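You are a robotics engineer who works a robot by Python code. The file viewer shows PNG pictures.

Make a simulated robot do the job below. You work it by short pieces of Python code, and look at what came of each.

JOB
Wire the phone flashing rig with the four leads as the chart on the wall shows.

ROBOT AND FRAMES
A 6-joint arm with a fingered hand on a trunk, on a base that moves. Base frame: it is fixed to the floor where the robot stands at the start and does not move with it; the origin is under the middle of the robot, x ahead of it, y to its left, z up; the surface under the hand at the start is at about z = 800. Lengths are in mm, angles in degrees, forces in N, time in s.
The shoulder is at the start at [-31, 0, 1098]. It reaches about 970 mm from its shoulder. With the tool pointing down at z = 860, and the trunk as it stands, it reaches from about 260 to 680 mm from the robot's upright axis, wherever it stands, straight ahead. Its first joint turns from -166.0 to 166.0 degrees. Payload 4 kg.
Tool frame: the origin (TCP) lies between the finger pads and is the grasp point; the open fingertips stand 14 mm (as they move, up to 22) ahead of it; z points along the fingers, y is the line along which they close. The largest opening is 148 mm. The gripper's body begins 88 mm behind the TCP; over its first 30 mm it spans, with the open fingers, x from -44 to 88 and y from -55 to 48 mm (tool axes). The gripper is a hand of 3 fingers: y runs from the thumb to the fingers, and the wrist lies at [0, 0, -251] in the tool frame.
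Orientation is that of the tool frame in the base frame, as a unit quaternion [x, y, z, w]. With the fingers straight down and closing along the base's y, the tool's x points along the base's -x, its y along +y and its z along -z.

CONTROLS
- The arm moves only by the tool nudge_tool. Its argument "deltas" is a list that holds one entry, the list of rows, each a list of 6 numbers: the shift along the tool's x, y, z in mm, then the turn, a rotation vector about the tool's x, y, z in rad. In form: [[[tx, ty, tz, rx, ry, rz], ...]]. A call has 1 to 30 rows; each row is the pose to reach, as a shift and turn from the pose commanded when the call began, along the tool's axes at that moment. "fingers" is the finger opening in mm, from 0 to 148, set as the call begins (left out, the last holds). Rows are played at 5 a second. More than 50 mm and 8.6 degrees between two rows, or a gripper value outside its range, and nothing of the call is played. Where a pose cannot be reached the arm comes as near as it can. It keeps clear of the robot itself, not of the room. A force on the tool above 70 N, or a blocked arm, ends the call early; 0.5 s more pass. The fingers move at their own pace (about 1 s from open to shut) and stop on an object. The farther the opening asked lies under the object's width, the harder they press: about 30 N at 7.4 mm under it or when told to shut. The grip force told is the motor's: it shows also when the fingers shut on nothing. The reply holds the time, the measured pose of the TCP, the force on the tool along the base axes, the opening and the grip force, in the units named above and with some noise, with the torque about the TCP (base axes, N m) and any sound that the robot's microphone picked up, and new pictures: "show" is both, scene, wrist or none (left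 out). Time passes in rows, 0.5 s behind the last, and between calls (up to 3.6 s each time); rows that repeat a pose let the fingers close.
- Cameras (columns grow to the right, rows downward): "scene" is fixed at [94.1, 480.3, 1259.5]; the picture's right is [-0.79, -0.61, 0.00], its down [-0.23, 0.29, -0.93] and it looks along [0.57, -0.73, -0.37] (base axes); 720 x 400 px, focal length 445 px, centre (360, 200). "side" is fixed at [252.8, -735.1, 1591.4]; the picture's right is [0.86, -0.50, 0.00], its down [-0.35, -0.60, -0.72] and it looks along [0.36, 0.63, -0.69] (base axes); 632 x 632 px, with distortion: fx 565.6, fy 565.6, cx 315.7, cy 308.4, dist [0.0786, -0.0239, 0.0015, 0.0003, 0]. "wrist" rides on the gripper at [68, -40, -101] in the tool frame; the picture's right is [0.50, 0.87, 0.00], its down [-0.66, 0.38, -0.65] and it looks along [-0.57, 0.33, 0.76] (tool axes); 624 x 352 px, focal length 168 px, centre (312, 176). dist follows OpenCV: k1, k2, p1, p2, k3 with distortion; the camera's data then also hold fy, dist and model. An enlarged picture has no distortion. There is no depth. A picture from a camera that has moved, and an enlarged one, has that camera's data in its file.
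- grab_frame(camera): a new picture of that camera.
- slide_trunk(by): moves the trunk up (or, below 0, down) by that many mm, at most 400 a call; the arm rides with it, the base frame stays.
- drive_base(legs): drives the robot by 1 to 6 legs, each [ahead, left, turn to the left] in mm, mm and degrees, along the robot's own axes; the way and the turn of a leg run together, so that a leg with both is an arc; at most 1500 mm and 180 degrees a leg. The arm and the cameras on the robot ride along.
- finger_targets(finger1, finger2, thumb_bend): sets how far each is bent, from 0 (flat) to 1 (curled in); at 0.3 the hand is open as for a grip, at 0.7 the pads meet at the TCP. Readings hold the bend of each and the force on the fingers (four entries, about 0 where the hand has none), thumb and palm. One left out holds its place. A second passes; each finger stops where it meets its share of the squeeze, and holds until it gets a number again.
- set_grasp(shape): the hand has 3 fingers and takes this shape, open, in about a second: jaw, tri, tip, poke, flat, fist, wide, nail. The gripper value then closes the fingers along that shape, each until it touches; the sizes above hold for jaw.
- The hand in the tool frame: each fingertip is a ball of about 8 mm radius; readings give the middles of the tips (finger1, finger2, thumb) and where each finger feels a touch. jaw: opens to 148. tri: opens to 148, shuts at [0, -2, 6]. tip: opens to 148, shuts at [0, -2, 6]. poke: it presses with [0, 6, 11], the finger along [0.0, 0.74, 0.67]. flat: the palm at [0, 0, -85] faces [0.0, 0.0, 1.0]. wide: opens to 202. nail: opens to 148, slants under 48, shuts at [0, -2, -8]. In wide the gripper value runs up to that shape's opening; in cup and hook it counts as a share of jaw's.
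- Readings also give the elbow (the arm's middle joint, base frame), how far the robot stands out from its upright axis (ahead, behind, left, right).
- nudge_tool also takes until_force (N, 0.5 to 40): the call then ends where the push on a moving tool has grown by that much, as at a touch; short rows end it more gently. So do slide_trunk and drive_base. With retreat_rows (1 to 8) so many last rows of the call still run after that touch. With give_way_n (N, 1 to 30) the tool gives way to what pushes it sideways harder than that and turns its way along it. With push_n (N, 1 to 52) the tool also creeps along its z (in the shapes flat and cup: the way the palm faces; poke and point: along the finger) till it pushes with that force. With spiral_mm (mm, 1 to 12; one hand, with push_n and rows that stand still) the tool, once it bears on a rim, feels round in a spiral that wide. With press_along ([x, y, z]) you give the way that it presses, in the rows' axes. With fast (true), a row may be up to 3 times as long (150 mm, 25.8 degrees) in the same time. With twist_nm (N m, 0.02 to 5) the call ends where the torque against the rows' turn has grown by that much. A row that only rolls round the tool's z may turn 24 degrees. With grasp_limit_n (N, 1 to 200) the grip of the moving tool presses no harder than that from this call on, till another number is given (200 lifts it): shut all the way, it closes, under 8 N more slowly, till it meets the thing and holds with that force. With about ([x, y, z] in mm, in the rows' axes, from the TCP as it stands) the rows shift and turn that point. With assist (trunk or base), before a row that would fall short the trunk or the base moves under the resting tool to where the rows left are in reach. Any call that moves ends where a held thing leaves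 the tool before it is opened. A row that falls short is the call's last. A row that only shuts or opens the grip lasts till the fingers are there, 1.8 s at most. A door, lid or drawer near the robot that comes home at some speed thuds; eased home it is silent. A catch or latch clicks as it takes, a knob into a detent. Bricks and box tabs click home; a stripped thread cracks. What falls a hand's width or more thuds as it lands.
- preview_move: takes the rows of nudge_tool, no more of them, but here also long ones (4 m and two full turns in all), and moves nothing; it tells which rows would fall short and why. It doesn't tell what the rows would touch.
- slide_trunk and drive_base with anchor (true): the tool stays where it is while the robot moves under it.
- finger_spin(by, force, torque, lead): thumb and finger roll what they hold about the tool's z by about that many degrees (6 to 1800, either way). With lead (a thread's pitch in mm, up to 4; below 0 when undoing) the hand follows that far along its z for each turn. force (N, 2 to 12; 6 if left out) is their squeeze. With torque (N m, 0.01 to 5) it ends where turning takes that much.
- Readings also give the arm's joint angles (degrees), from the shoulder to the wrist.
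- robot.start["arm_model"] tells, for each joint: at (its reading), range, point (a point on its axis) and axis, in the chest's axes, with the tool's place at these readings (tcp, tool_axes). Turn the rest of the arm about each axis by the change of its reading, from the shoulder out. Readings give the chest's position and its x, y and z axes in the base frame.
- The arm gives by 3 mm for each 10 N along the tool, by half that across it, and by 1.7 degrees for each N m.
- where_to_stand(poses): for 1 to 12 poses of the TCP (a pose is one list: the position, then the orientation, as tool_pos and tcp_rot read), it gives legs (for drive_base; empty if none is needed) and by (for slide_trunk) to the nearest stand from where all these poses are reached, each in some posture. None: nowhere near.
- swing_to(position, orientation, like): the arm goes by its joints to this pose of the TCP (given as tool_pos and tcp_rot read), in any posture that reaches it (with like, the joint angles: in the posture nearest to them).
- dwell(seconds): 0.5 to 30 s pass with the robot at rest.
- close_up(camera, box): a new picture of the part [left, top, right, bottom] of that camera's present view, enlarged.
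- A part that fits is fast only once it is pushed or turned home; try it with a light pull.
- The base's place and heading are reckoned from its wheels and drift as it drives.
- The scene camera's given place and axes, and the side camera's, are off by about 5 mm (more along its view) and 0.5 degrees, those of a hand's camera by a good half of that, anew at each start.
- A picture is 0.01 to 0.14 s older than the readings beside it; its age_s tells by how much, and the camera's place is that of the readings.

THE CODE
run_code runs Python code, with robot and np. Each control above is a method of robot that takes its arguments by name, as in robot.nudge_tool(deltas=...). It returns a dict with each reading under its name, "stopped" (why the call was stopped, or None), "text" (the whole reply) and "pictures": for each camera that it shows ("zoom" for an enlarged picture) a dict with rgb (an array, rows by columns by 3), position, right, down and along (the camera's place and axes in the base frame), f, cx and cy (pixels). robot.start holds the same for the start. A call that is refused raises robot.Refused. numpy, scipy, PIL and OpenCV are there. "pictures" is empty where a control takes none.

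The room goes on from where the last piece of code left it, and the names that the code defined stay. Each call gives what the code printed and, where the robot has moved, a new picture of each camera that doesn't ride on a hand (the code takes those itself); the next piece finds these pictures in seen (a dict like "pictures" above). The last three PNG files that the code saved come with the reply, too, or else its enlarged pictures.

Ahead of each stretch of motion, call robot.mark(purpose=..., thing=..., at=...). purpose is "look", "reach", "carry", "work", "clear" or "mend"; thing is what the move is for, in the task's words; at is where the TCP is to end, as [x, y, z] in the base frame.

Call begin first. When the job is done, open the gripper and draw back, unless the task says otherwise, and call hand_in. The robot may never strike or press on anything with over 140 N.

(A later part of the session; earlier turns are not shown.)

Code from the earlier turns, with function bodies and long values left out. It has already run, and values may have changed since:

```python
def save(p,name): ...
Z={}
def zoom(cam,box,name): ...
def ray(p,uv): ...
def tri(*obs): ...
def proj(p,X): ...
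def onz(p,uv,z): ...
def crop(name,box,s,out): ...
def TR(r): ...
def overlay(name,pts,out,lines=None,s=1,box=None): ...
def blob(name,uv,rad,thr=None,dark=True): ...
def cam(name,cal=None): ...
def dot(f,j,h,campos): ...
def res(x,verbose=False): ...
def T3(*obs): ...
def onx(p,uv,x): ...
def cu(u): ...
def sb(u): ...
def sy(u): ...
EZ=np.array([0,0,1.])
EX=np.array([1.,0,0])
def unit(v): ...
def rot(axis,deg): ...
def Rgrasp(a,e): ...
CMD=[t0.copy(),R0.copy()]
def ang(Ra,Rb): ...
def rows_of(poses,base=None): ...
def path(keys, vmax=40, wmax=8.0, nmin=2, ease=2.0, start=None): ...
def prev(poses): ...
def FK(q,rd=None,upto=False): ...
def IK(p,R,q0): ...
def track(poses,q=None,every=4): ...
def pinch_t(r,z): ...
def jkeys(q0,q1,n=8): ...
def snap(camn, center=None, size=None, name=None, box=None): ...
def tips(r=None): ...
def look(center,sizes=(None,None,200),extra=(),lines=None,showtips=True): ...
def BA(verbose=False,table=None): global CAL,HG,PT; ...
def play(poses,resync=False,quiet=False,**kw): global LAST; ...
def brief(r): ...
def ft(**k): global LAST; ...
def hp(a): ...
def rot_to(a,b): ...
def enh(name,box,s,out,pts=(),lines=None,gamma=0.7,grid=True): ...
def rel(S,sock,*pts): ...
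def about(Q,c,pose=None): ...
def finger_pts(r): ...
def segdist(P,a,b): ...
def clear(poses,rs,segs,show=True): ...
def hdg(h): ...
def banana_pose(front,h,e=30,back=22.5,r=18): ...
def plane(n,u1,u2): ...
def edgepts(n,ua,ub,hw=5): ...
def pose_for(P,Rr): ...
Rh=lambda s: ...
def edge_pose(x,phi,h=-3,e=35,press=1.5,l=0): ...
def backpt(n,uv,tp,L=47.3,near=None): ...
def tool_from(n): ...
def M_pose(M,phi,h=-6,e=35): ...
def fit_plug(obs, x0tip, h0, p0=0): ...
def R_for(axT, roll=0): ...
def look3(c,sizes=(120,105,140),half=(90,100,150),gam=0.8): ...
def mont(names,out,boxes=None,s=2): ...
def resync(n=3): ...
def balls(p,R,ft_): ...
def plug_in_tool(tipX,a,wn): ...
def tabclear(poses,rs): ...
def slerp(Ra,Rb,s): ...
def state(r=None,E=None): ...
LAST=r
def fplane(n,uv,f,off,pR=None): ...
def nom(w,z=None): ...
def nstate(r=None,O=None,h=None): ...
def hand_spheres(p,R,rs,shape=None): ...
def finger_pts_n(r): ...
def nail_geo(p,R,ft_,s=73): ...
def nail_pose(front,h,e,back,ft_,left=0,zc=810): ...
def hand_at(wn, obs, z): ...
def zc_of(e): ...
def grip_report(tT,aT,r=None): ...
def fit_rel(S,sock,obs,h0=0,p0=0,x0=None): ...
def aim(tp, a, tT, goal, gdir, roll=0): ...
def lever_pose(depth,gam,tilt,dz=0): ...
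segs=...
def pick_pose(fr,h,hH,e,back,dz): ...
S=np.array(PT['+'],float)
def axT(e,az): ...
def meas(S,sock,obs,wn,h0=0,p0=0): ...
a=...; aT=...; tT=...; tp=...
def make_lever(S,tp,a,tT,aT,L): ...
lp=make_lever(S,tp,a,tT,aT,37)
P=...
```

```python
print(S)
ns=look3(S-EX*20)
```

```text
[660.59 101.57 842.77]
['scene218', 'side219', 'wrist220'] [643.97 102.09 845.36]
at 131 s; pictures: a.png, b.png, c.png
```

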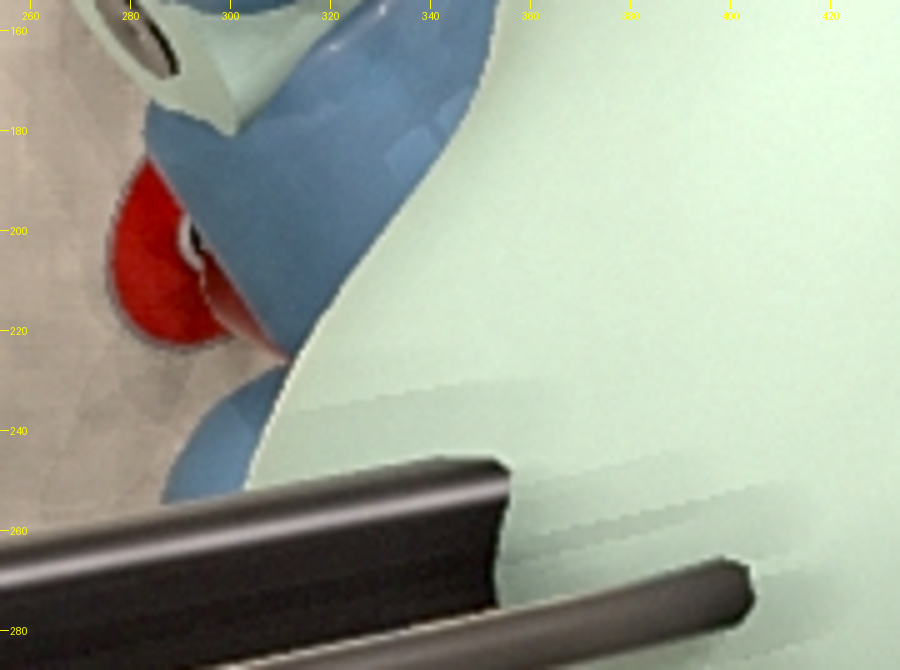

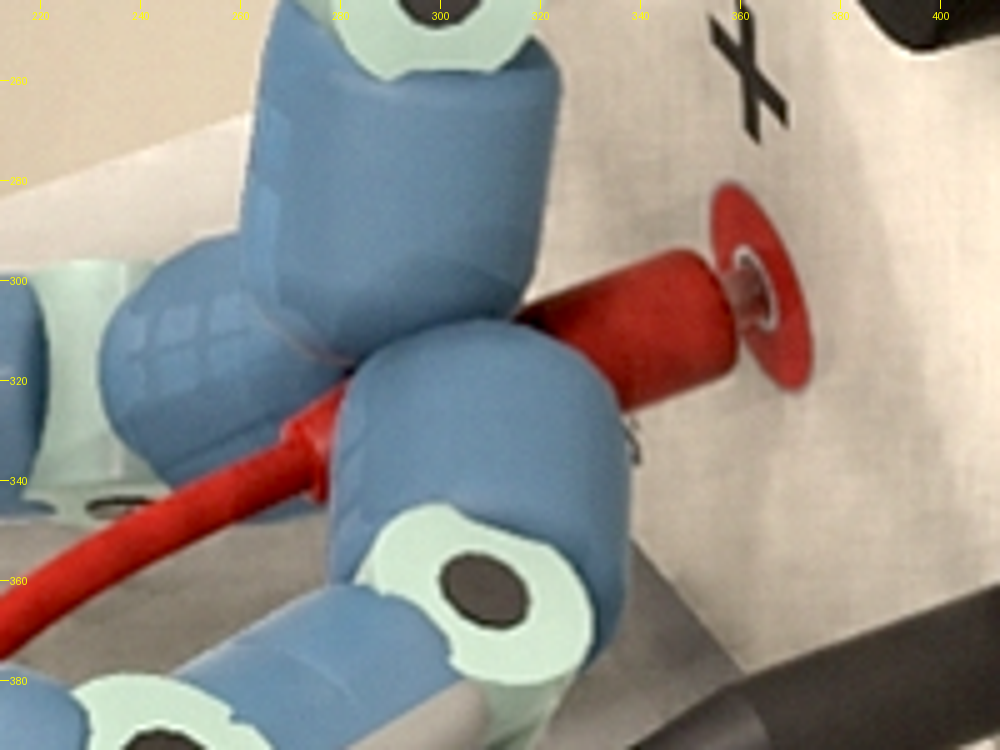

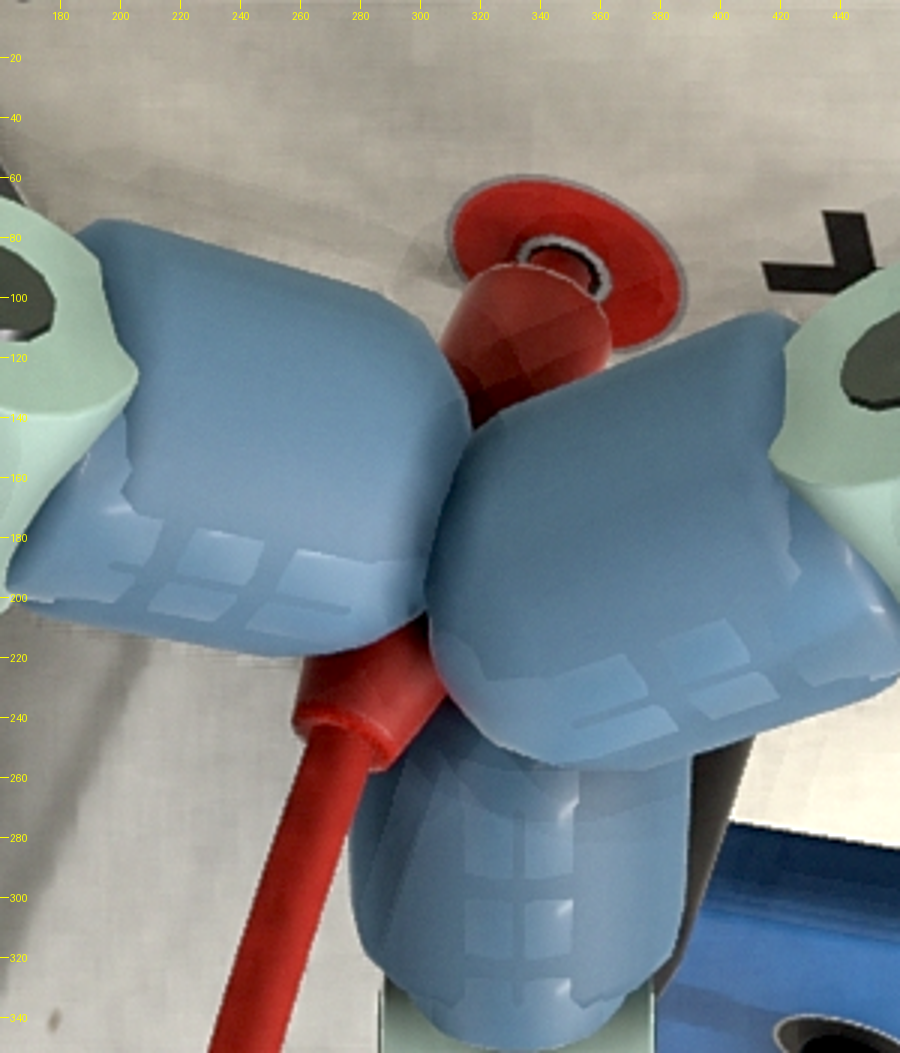

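```python
p0,R0_=CMD[0].copy(),CMD[1].copy()
rows=[(p0+EX*d+EZ*0.3,R0_) for d in (2,4,6,7.5,9,10.5,11.5,11.5)]
robot.mark(purpose='work',thing='red lead plug into supply +',at=rows[-1][0].tolist())
r=play(rows,until_force=18)
print(r['text'])
ns=look3(S-EX*20)
```

```text
t 132.8 stopped None pos [648.  104.8 844.4] err [-7.6   1.1  -1.73] angerr 0.92 F [-16.5, -0.8, 0.2] T [-0.02, 0.11, -0.05] w 7.1 ff 15.5 [12.3, 18.1, 0.0, 0.1, 18.0, 0.1] bend [0.78, 0.73, 0.61] tips [[4.0, 2.7, -14.8], [-10.7, 7.6, -8.9], [0.6, -11.1, -9.2]] q [-17.5, 50.0, 0.0, 104.3, 34.5, -53.2, 29.1]
  extra {'touch': [[-2.3, -1.3, -6.8], [-8.1, 0.7, -4.8], [-3.7, -7.2, -3.9]], 'heard': 'snap'}
time: 132.8
tool_pos: [648.0, 104.8, 844.4]
tcp_rot: [0.793, 0.265, 0.478, 0.269]
ft_force: [-16.5, -0.8, 0.2]
wrist_torque: [-0.02, 0.11, -0.05]
gripper_width: 7.1
finger_force: 15.5
shape: nail
bend: [0.78, 0.73, 0.61]
finger forces: [12.3, 18.1, 0.0, 0.1, 18.0, 0.1]
fingertips: [[4.0, 2.7, -14.8], [-10.7, 7.6, -8.9], [0.6, -11.1, -9.2]]
touch: [[-2.3, -1.3, -6.8], [-8.1, 0.7, -4.8], [-3.7, -7.2, -3.9]]
joint angles: [-17.5, 50.0, 0.0, 104.3, 34.5, -53.2, 29.1]
elbow: [296.2, 92.0, 1264.4]
joints allow a turn about the tool's z of: [140.0, -200.0]
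trunk travel left (down, up): [-250.0, 67.0]
robot x, y, heading: [1.4, 1.9, -0.0]
stands out: [658.0, 294.0, 357.0, 260.0]
chest position: [-63.7, 0.7, 1102.9]
chest axes: [[0.9883, 0.0, -0.1527], [0.0, 1.0, 0.0001], [0.1527, -0.0001, 0.9883]]
heard: snap
['scene221', 'side222', 'wrist223'] [648.14 104.31 844.89]
at 133 s; pictures: scene, side, a.png, b.png, c.png
```

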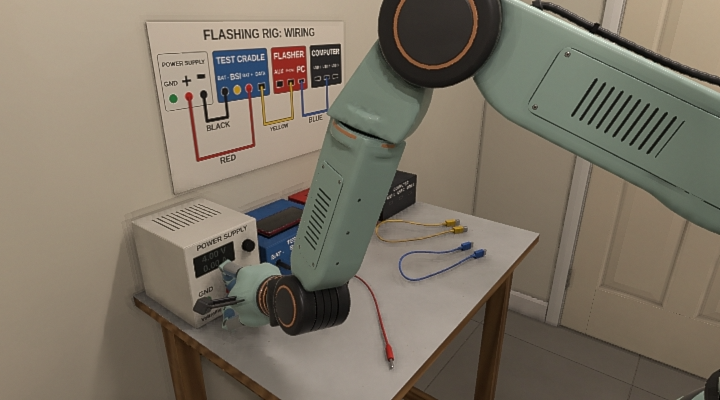

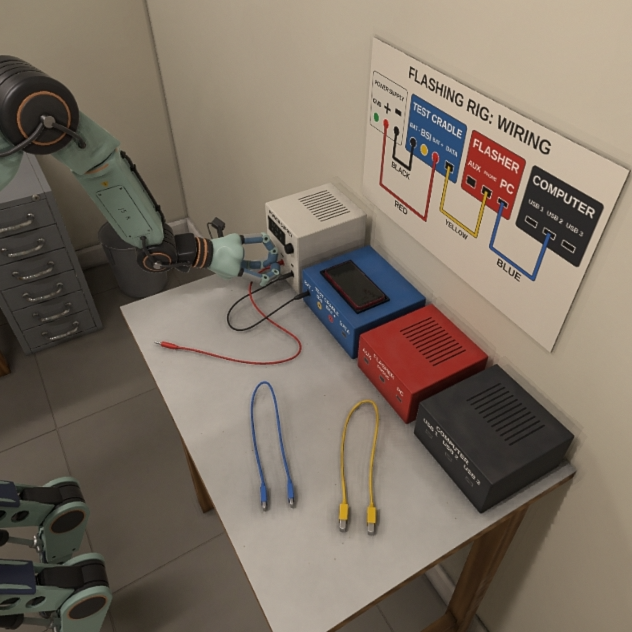

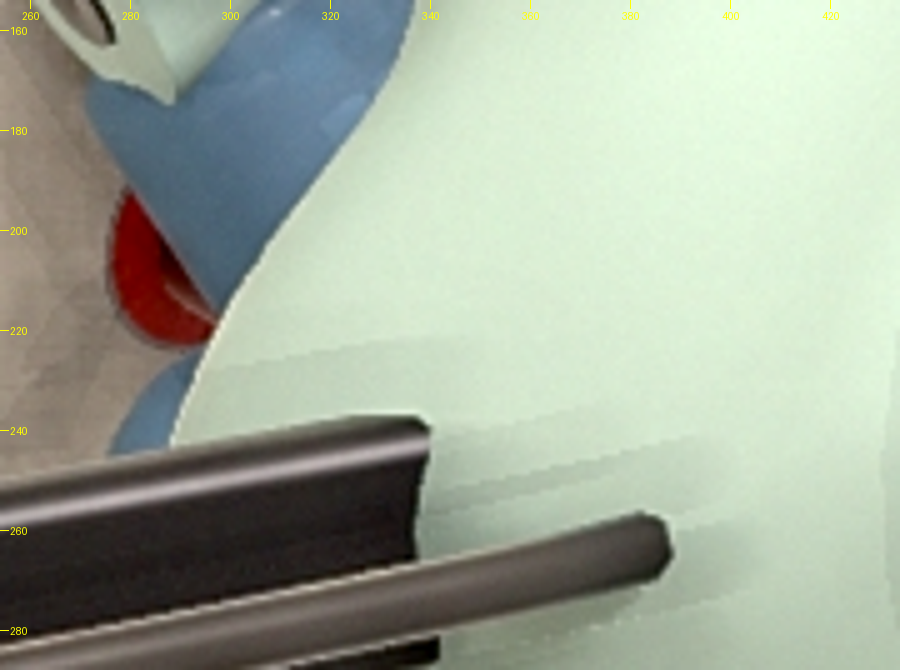

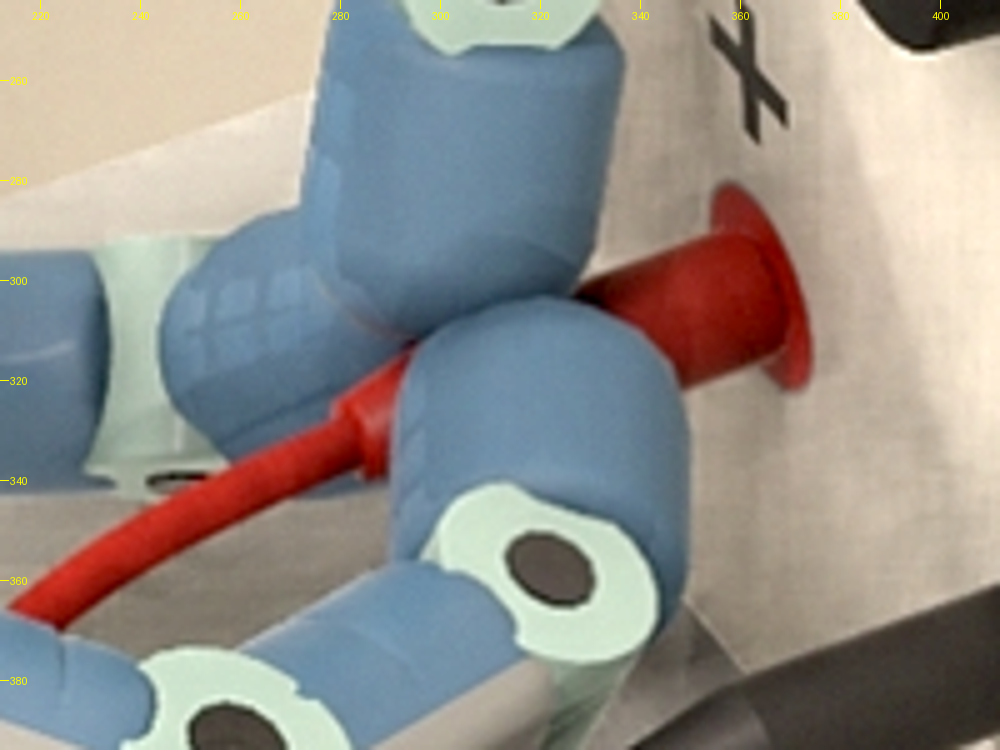

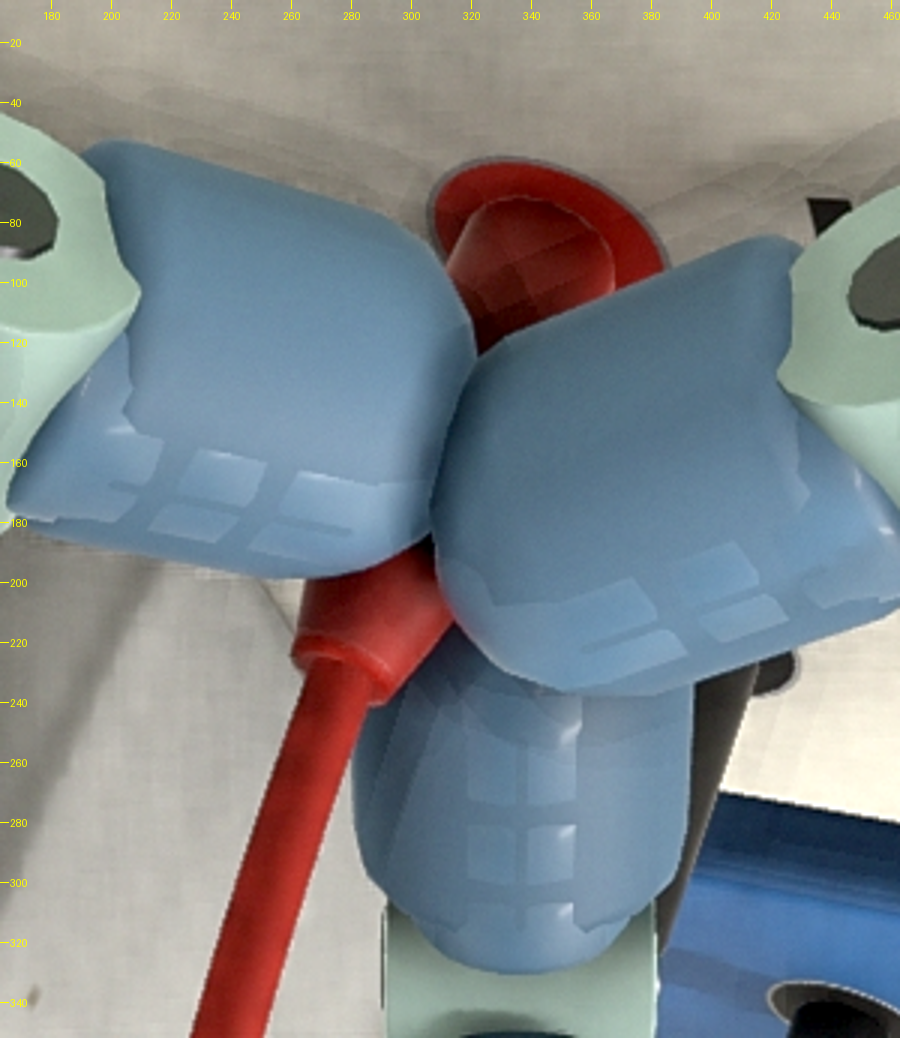

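```python
p0,R0_=CMD[0].copy(),CMD[1].copy()
rows=[(p0-EX*d,R0_) for d in (4,7.5,9.7,9.7,9.7)]
robot.mark(purpose='work',thing='light pull on red plug in supply +',at=rows[-1][0].tolist())
r=play(rows)
ns=look3(S-EX*20)
```

```text
t 133.9 stopped None pos [645.9 104.3 846.3] err [0.   0.6  0.17] angerr 0.44 F [1.8, 0.4, -0.5] T [0.01, -0.02, -0.05] w 5.2 ff 11.5 [3.9, 10.2, 0.0, 0.0, 11.1, 0.1] bend [0.77, 0.73, 0.62] tips [[3.7, 1.5, -12.5], [-10.7, 7.6, -8.9], [0.3, -11.8, -8.1]] q [-17.5, 49.7, 0.0, 105.1, 34.2, -54.0, 29.6]
  extra {'mean force': [1.24, 0.13, -0.94], 'touch': [[-1.7, -0.7, -5.7], [-8.5, 1.0, -2.7], [-3.6, -7.8, -2.5]]}
['scene224', 'side225', 'wrist226'] [646.87 103.06 845.31]
at 134 s; pictures: scene, side, a.png, b.png, c.png
```

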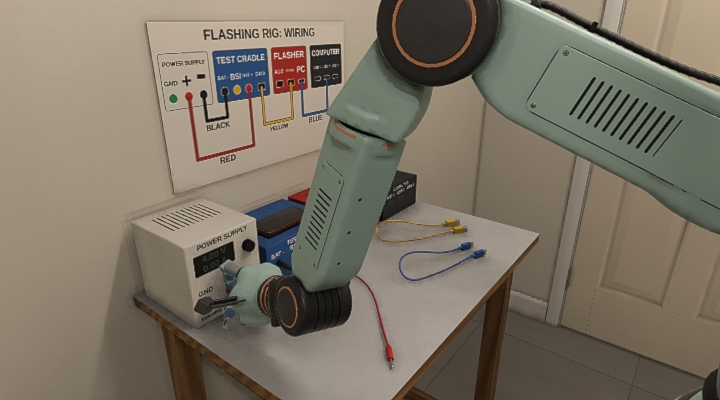

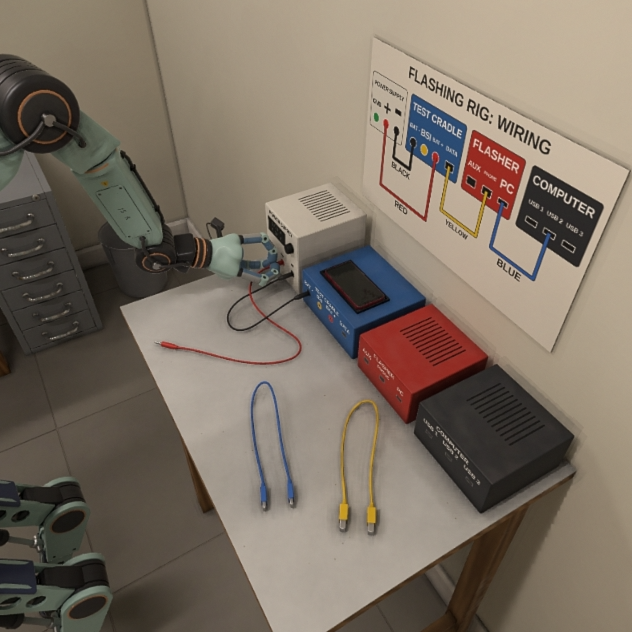

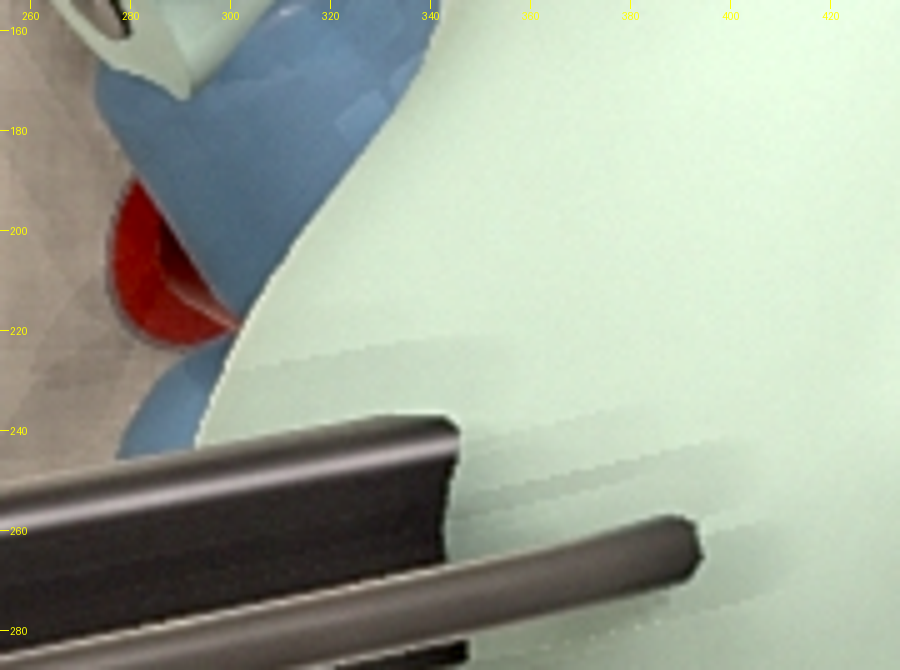

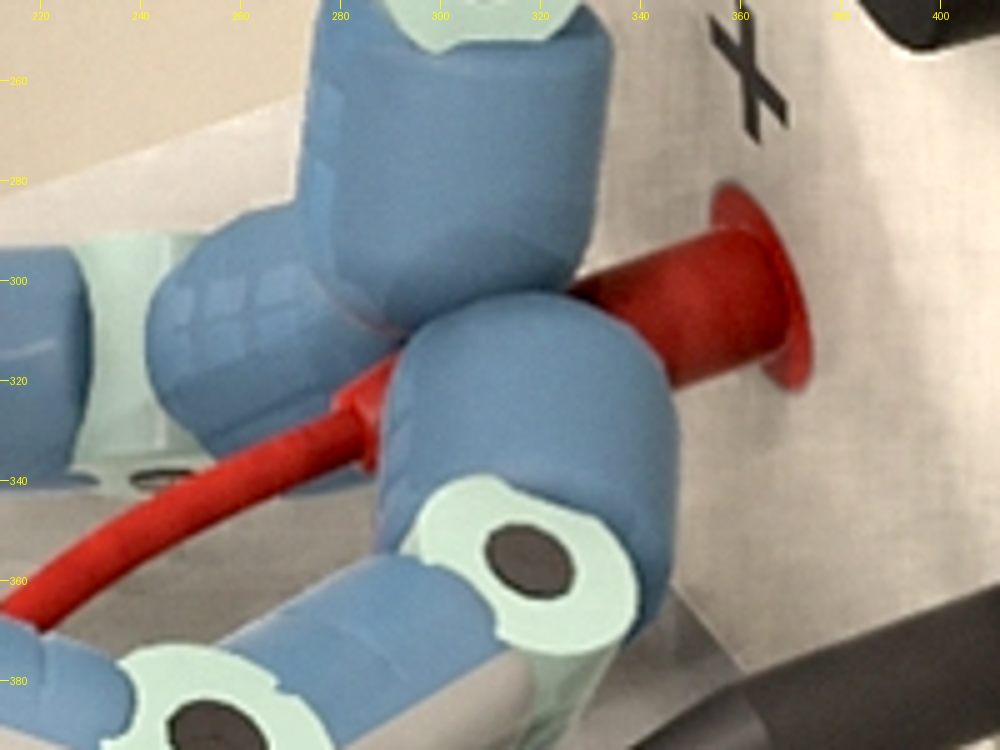

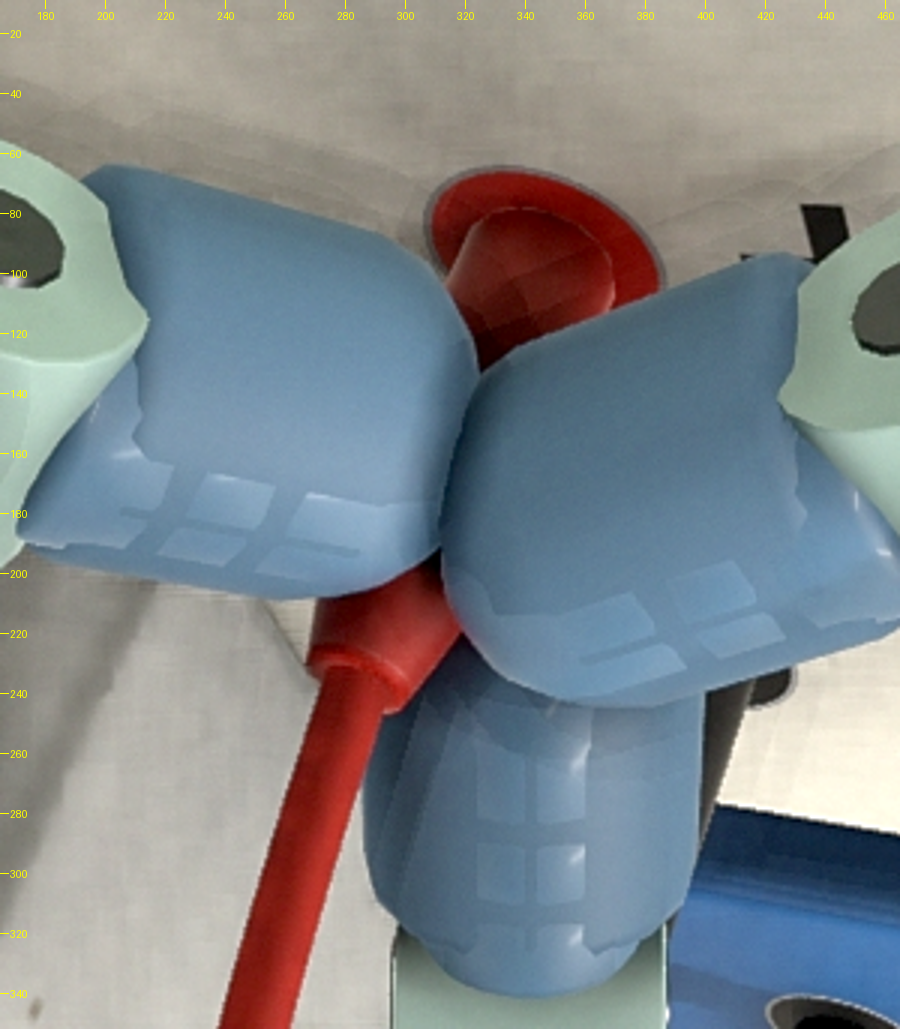

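```python
p0,R0_=CMD[0].copy(),CMD[1].copy()
rows=[(p0-EX*d,R0_) for d in (1.7,1.7,1.7)]
r=play(rows)
n=snap('side',S-EX*20,105);u=proj(cam(n),S-EX*20);enh(n,(int(u[0]-100),int(u[1]-75),int(u[0]+100),int(u[1]+75)),5,'a.png')
B=np.array([360.7,53.2,805.7]);hB=132.7
n1=snap('side',B-hdg(hB)*25,105);n2=snap('scene',B-hdg(hB)*25,120)
for nn,o in ((n1,'b.png'),(n2,'c.png')):
    u=proj(cam(nn),B-hdg(hB)*25);enh(nn,(int(u[0]-100),int(max(u[1]-80,0)),int(u[0]+100),int(min(u[1]+80,Z[nn]['rgb'].shape[0]))),5,o,pts=[B,B-hdg(hB)*15,B-hdg(hB)*39,B-hdg(hB)*47.3])
print(n1,n2)
```

```text
t 134.7 stopped None pos [646.1 104.5 845.3] err [ 1.9   0.8  -0.83] angerr 0.44 F [4.2, -0.5, -0.1] T [0.02, 0.02, 0.0] w 5.1 ff 16.4 [5.9, 13.0, 0.1, 0.1, 13.4, 0.0] bend [0.77, 0.73, 0.62] tips [[3.7, 1.5, -12.5], [-10.7, 7.6, -8.9], [0.3, -11.8, -8.1]] q [-17.6, 49.6, 0.0, 105.3, 34.2, -54.2, 29.7]
  extra {'mean force': [4.55, -0.65, -0.67], 'touch': [[-2.2, -0.9, -6.1], [-7.7, 0.9, -2.0], [-4.5, -6.6, -3.6]]}
side228 scene229
at 135 s; pictures: scene, side, a.png, b.png, c.png
```

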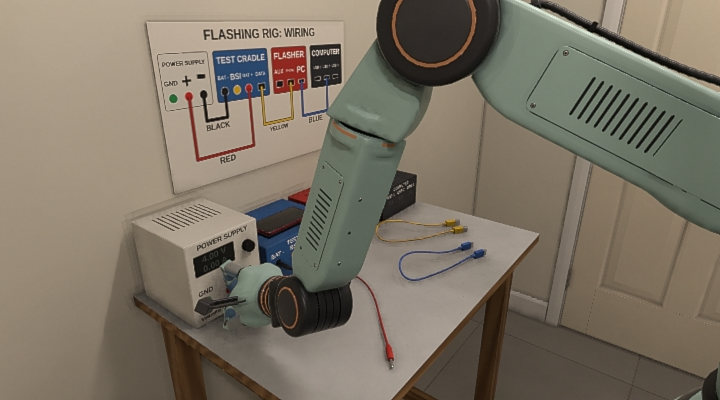

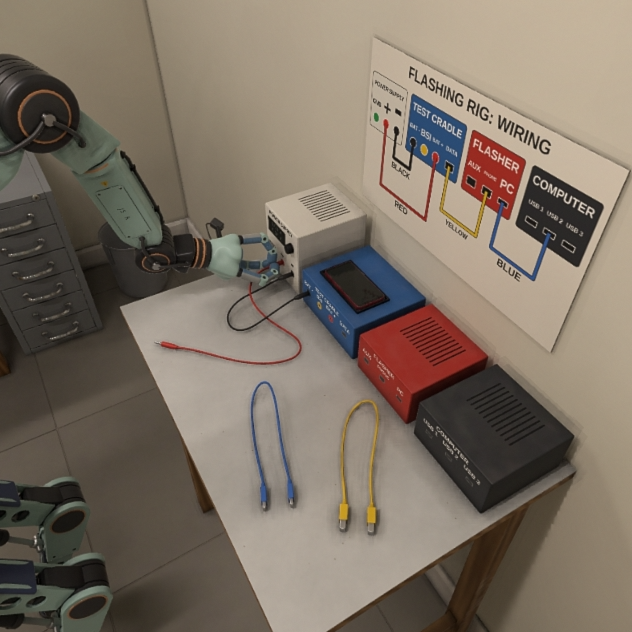

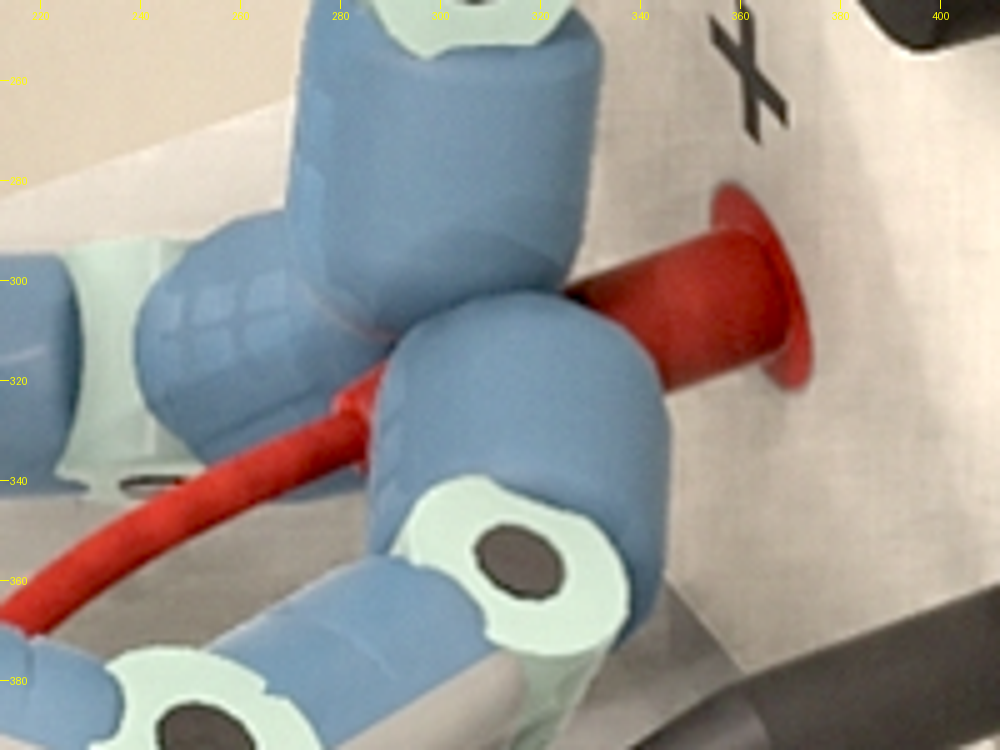

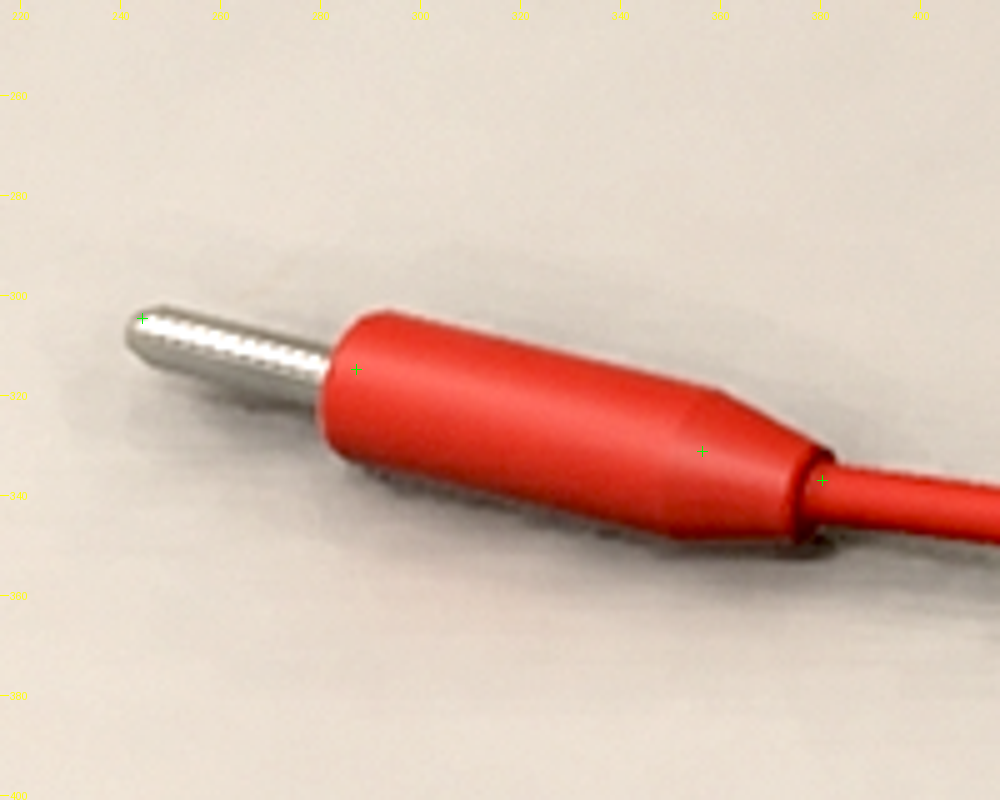

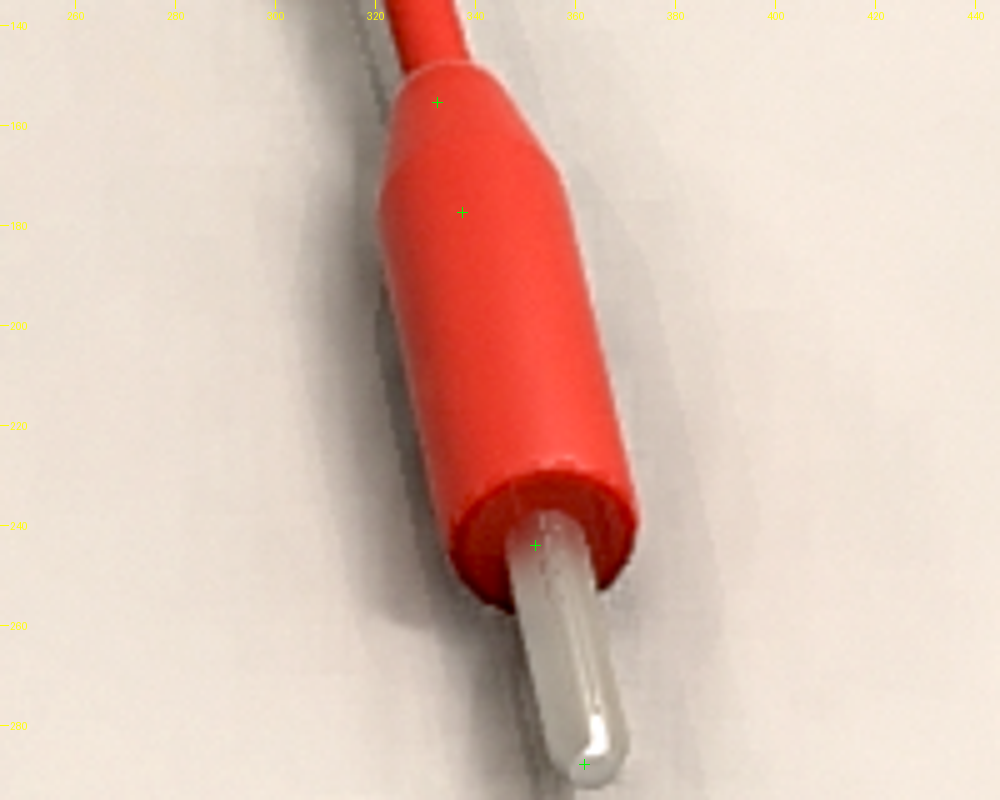

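```python
def box0(nn,c,hx,hy):
    u=proj(cam(nn),c);return np.array([int(max(u[0]-hx,0)),int(max(u[1]-hy,0))],float)
o1=box0(n1,B-hdg(hB)*25,100,80);o2=box0(n2,B-hdg(hB)*25,100,80)
obs=[(n1,o1+np.array([148,336])/5,2),(n1,o1+np.array([362,385])/5,15),(n1,o1+np.array([700,465])/5,39),(n1,o1+np.array([818,494])/5,47.3),
     (n2,o2+np.array([587,748])/5,2),(n2,o2+np.array([545,540])/5,15),(n2,o2+np.array([443,100])/5,47.3)]
tpB,aB=fit_plug(obs,B,132.7)
hB=hp(aB)[0];frB=tpB-aB*15
print(frB,hB)
pH,RH,P=nail_pose(frB,hB,53,25.5,nom(18,-8.4),zc=zc_of(53));pH=pH+EZ*12
print(pH)
c0,Rc=CMD[0].copy(),CMD[1].copy()
k1=(c0+np.array([-14,0.5,2]),Rc)
k2=(c0+np.array([-45,0,22]),Rc)
k3=(np.array([540,95,905.]),Rgrasp(hdg(15),42))
k4=(np.array([470,75,905.]),Rgrasp(hdg(55),50))
k5=(np.array([410,45,880.]),Rgrasp(hdg(100),53))
k6=(pH+EZ*18,RH)
k7=(pH,RH)
rowsA=path([k1],vmax=8,ease=1)
rowsB=path([k2,k3,k4,k5,k6,k7],vmax=40,wmax=8.2,start=k1)
print(len(rowsA),len(rowsB))
clear(rowsA+rowsB[:6],[16,16,16],segs)
track(rowsB,every=2)
prev((rowsA+rowsB)[:30])
```

```text
tip [360.24  52.72 805.26] heading/pitch [132.87  -0.29] res [ 3.9   0.26 -1.71 -0.9  -0.14 -0.83  0.33 -1.04  0.84 -1.48  0.63  1.94  0.95  0.89]
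[370.44  41.73 805.33] 132.8659354714317
[378.67  32.86 821.1 ]
3 22
[640.7  103.82 846.63] [44.29  7.31  0.38 66.   55.96  6.63 12.66]
[633.7  104.07 847.63] [45.4  13.43  2.31 69.3  56.89 13.63 13.66]
[630.2  104.2  848.13] [46.23 16.63  3.31 71.   57.39 17.13 14.16]
[622.06 104.14 853.4 ] [47.05 24.75  8.07 74.35 59.85 25.27 19.43]
[598.06 103.66 868.85] [56.32 50.06 24.41 88.55 69.9  49.14 35.28]
[578.26 102.18 883.27] [ 66.03  70.79  39.96 101.42  80.12  66.06  57.32]
[562.71  99.75 895.62] [ 75.37  87.71  53.32 112.47  88.25  78.56  73.89]
[548.86  96.84 903.47] [ 83.91 101.23  63.13 121.49  93.13  89.24  86.17]
[534.34  93.85 905.  ] [ 93.86 112.02  68.8  128.49  94.66  99.    90.65]
0 [622.06 104.14 853.4 ] [-18.34  47.77   0.   110.06  33.64 -57.1   31.7 ] 0.0
2 [578.26 102.18 883.27] [-16.63  37.46   0.   121.27  25.86 -50.54  37.13] 0.0
4 [548.86  96.84 903.47] [ -9.32  27.46   0.   125.83   1.03 -32.84  53.7 ] 0.0
6 [519.77  90.5  905.  ] [ -2.    24.31   0.   127.1  -35.96 -28.45  74.87] 0.0
8 [492.03  82.63 905.  ] [  4.15  23.42   0.   125.86 -70.22 -31.11  90.54] 0.0
10 [466.93  73.81 904.92] [  8.55  23.94   0.   122.11 -97.51 -37.28 100.64] 0.0
12 [443.99  62.86 899.63] [  11.61   26.22    0.    117.82 -114.12  -45.18   99.78] 0.0
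14 [423.12  51.43 888.83] [  12.85   29.47    0.    112.76 -127.33  -52.06   96.31] 0.0
16 [404.48  42.72 876.39] [  12.34   32.87    0.    107.79 -138.31  -57.81   91.46] 0.0
18 [385.35  35.33 861.05] [  10.85   36.29    0.    103.84 -147.51  -62.19   84.86] 0.0
20 [378.67  32.86 830.82] [   8.56   41.38    0.     99.54 -153.87  -63.57   79.55] 0.0
21 [378.67  32.86 821.1 ] [   8.53   42.57    0.     99.23 -153.66  -62.78   79.13] 0.0
every row is in reach
fingertips at the last pose, as now bent (base frame): [[380.0, 31.0, 835.0], [392.0, 35.0, 826.0], [376.0, 20.0, 825.0]]
at 135 s; pictures: scene, side
```

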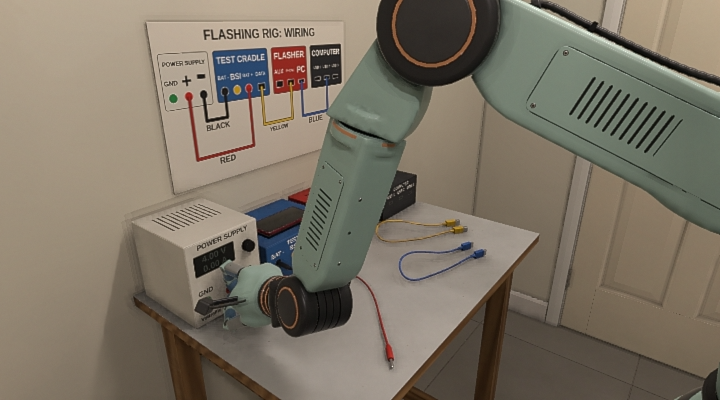

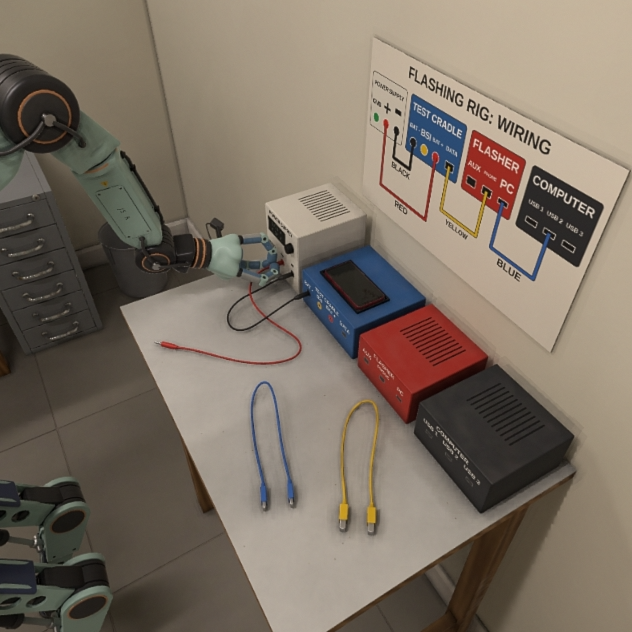

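```python
robot.mark(purpose='clear',thing='red lead plug in supply +',at=k1[0].tolist())
r=play([(c0+EX*0.8,Rc),(c0+EX*0.8,Rc)]+rowsA,fingers=16)
if not r['stopped']:
    robot.mark(purpose='reach',thing='red lead, second plug',at=pH.tolist())
    r=play(rowsB,fingers=19)
ns=look3(frB-hdg(hB)*12)
```

```text
t 137.1 stopped None pos [628.9 104.4 847.8] err [-1.3   0.2  -0.33] angerr 0.48 F [-0.5, -0.5, 0.0] T [0.0, -0.01, 0.01] w 15.3 ff 0.0 [0.0, 0.0, 0.0, 0.0, 0.0, 0.1] bend [0.71, 0.71, 0.59] tips [[12.7, 8.1, -7.7], [-13.1, 8.4, -7.7], [0.7, -15.9, -7.7]] q [-18.3, 48.5, 0.0, 108.5, 34.1, -56.0, 30.9]
t 141.9 stopped None pos [377.3  33.2 822.8] err [-1.37  0.34  1.7 ] angerr 0.58 F [-0.3, -0.8, -0.9] T [0.01, -0.03, 0.03] w 18.9 ff 0.1 [0.1, 0.0, 0.0, 0.0, 0.0, 0.0] bend [0.7, 0.7, 0.58] tips [[15.0, 8.5, -8.0], [-14.6, 8.0, -7.5], [-0.8, -17.3, -8.0]] q [8.6, 42.2, 0.0, 99.6, -153.5, -63.0, 79.3]
['scene230', 'side231', 'wrist232'] [378.12  34.32 822.9 ]
at 142 s; pictures: scene, side, a.png, b.png, c.png
```

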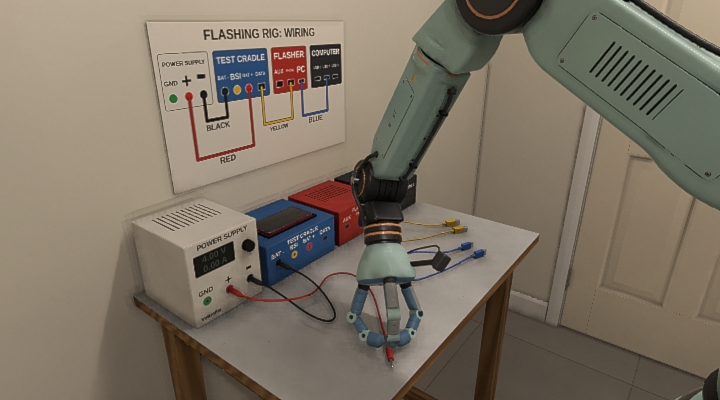

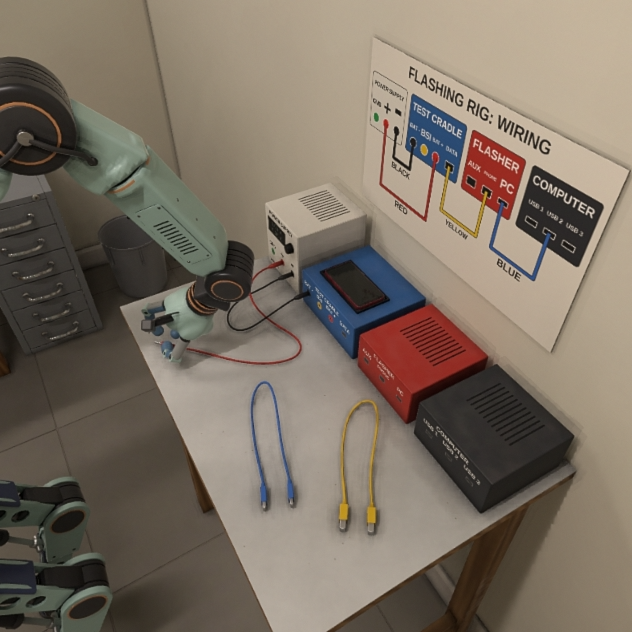

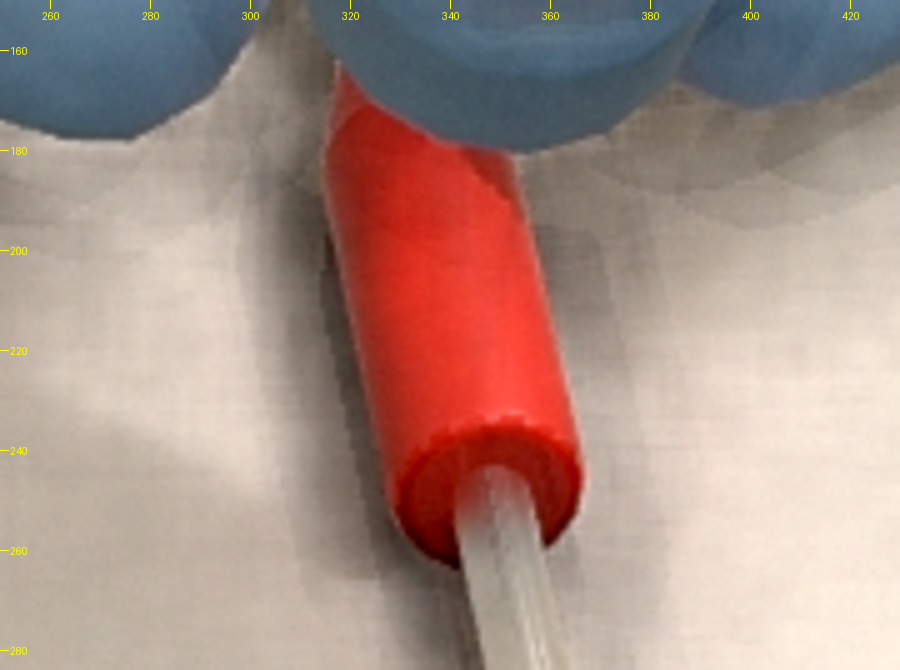

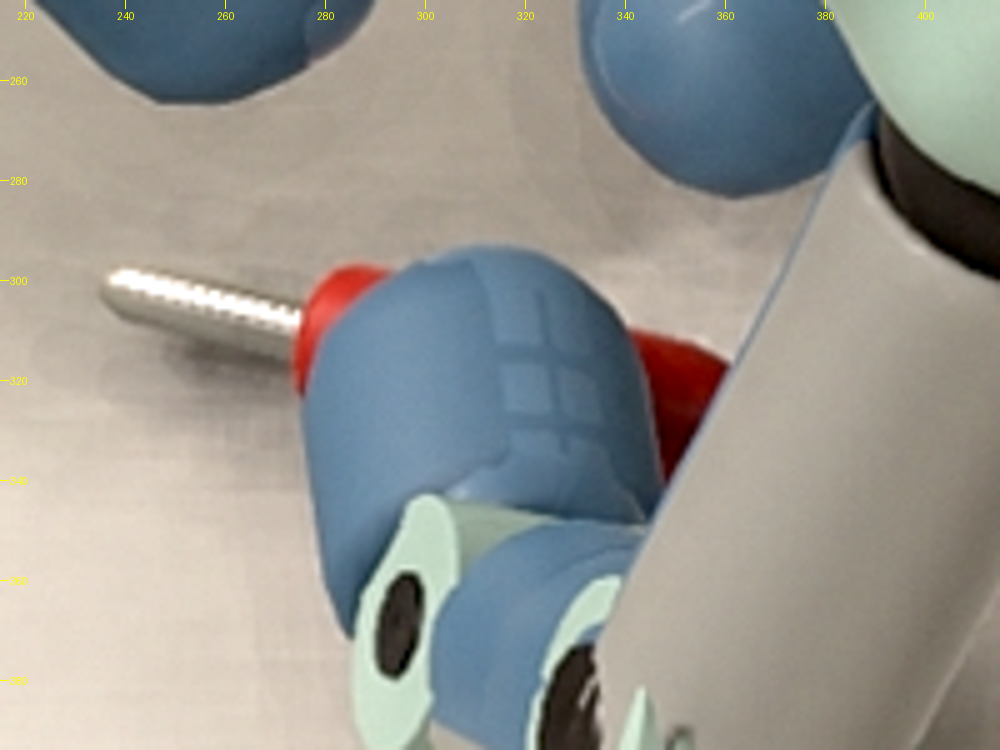

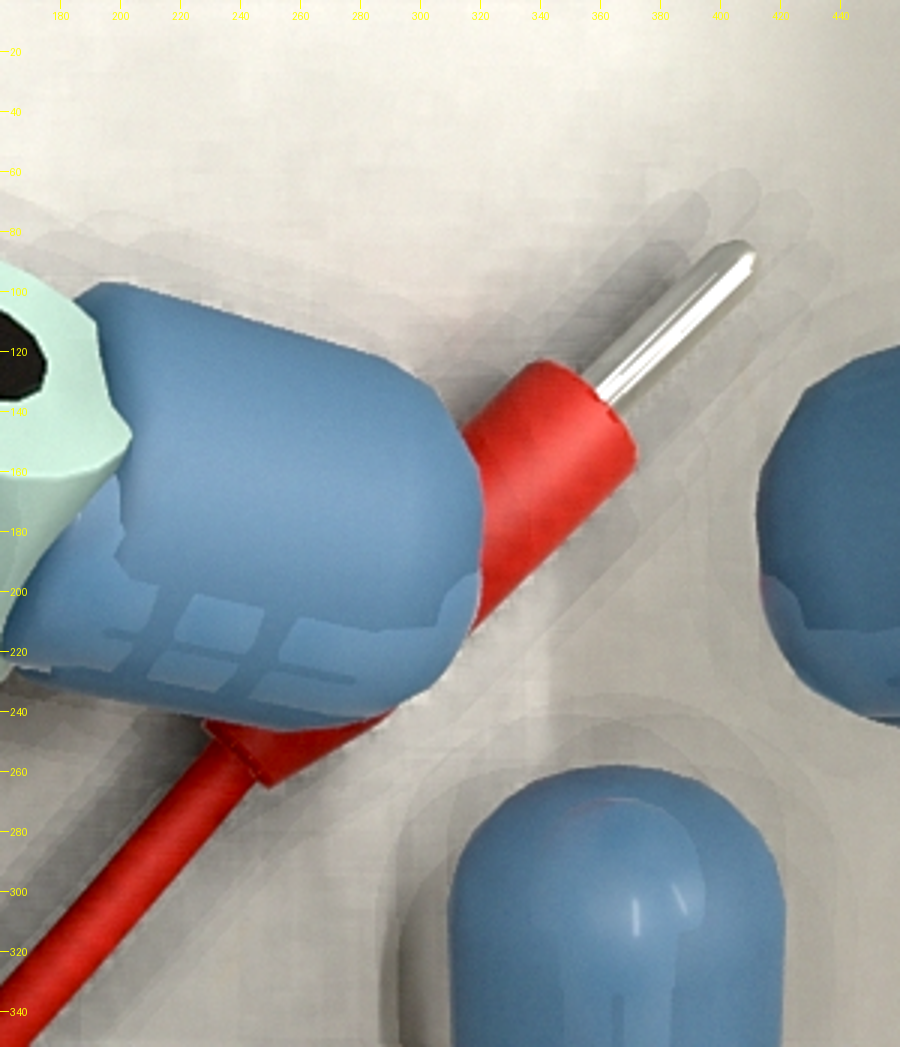

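```python
c=frB-hdg(hB)*12
ow=box0(ns[2],c,150,180)
print(ow)
obsw=[(ow+np.array([737,258])/3,tpB-aB*2),(ow+np.array([588,410])/3,frB),(ow+np.array([237,755])/3,tpB-aB*47.3)]
for z in (821.5,822.5): print(hand_at(ns[2],obsw,z)-pH)
p,R=resync(4)
g=nail_geo(p,R,LAST['fingertips'])
pts=[np.r_[x['ball'],8] for x in g]+[frB,tpB]
sc=snap('scene',frB-hdg(hB)*25+EZ*12,120);sd=snap('side',frB-hdg(hB)*25+EZ*12,105)
overlay(cam(sc),pts,'a.png',s=2);overlay(cam(sd),pts,'b.png',s=2)
nstate()
```

```text
[160.   3.]
[[1.02 1.03 0.4 ]
 [0.   1.85 0.4 ]
 [0.96 1.18 0.4 ]]
[[ 0.9   0.31  1.4 ]
 [-0.2   1.21  1.4 ]
 [ 0.58  0.74  1.4 ]]
meas [378.12  34.32 822.9 ] sd [0. 0. 0.] vs CMD [-0.55  1.46  1.8 ] ang 0.49
0 ball [-0.4, 0.8, 41.7] corner [-2.3, 5.8, 29.6] touch None touch-ball None
1 ball [-24.0, -15.7, 23.1] corner [-18.7, -5.5, 16.5] touch None touch-ball None
2 ball [-24.6, 17.8, 23.2] corner [-19.5, 7.5, 16.5] touch None touch-ball None
at 142 s; pictures: a.png, b.png
```

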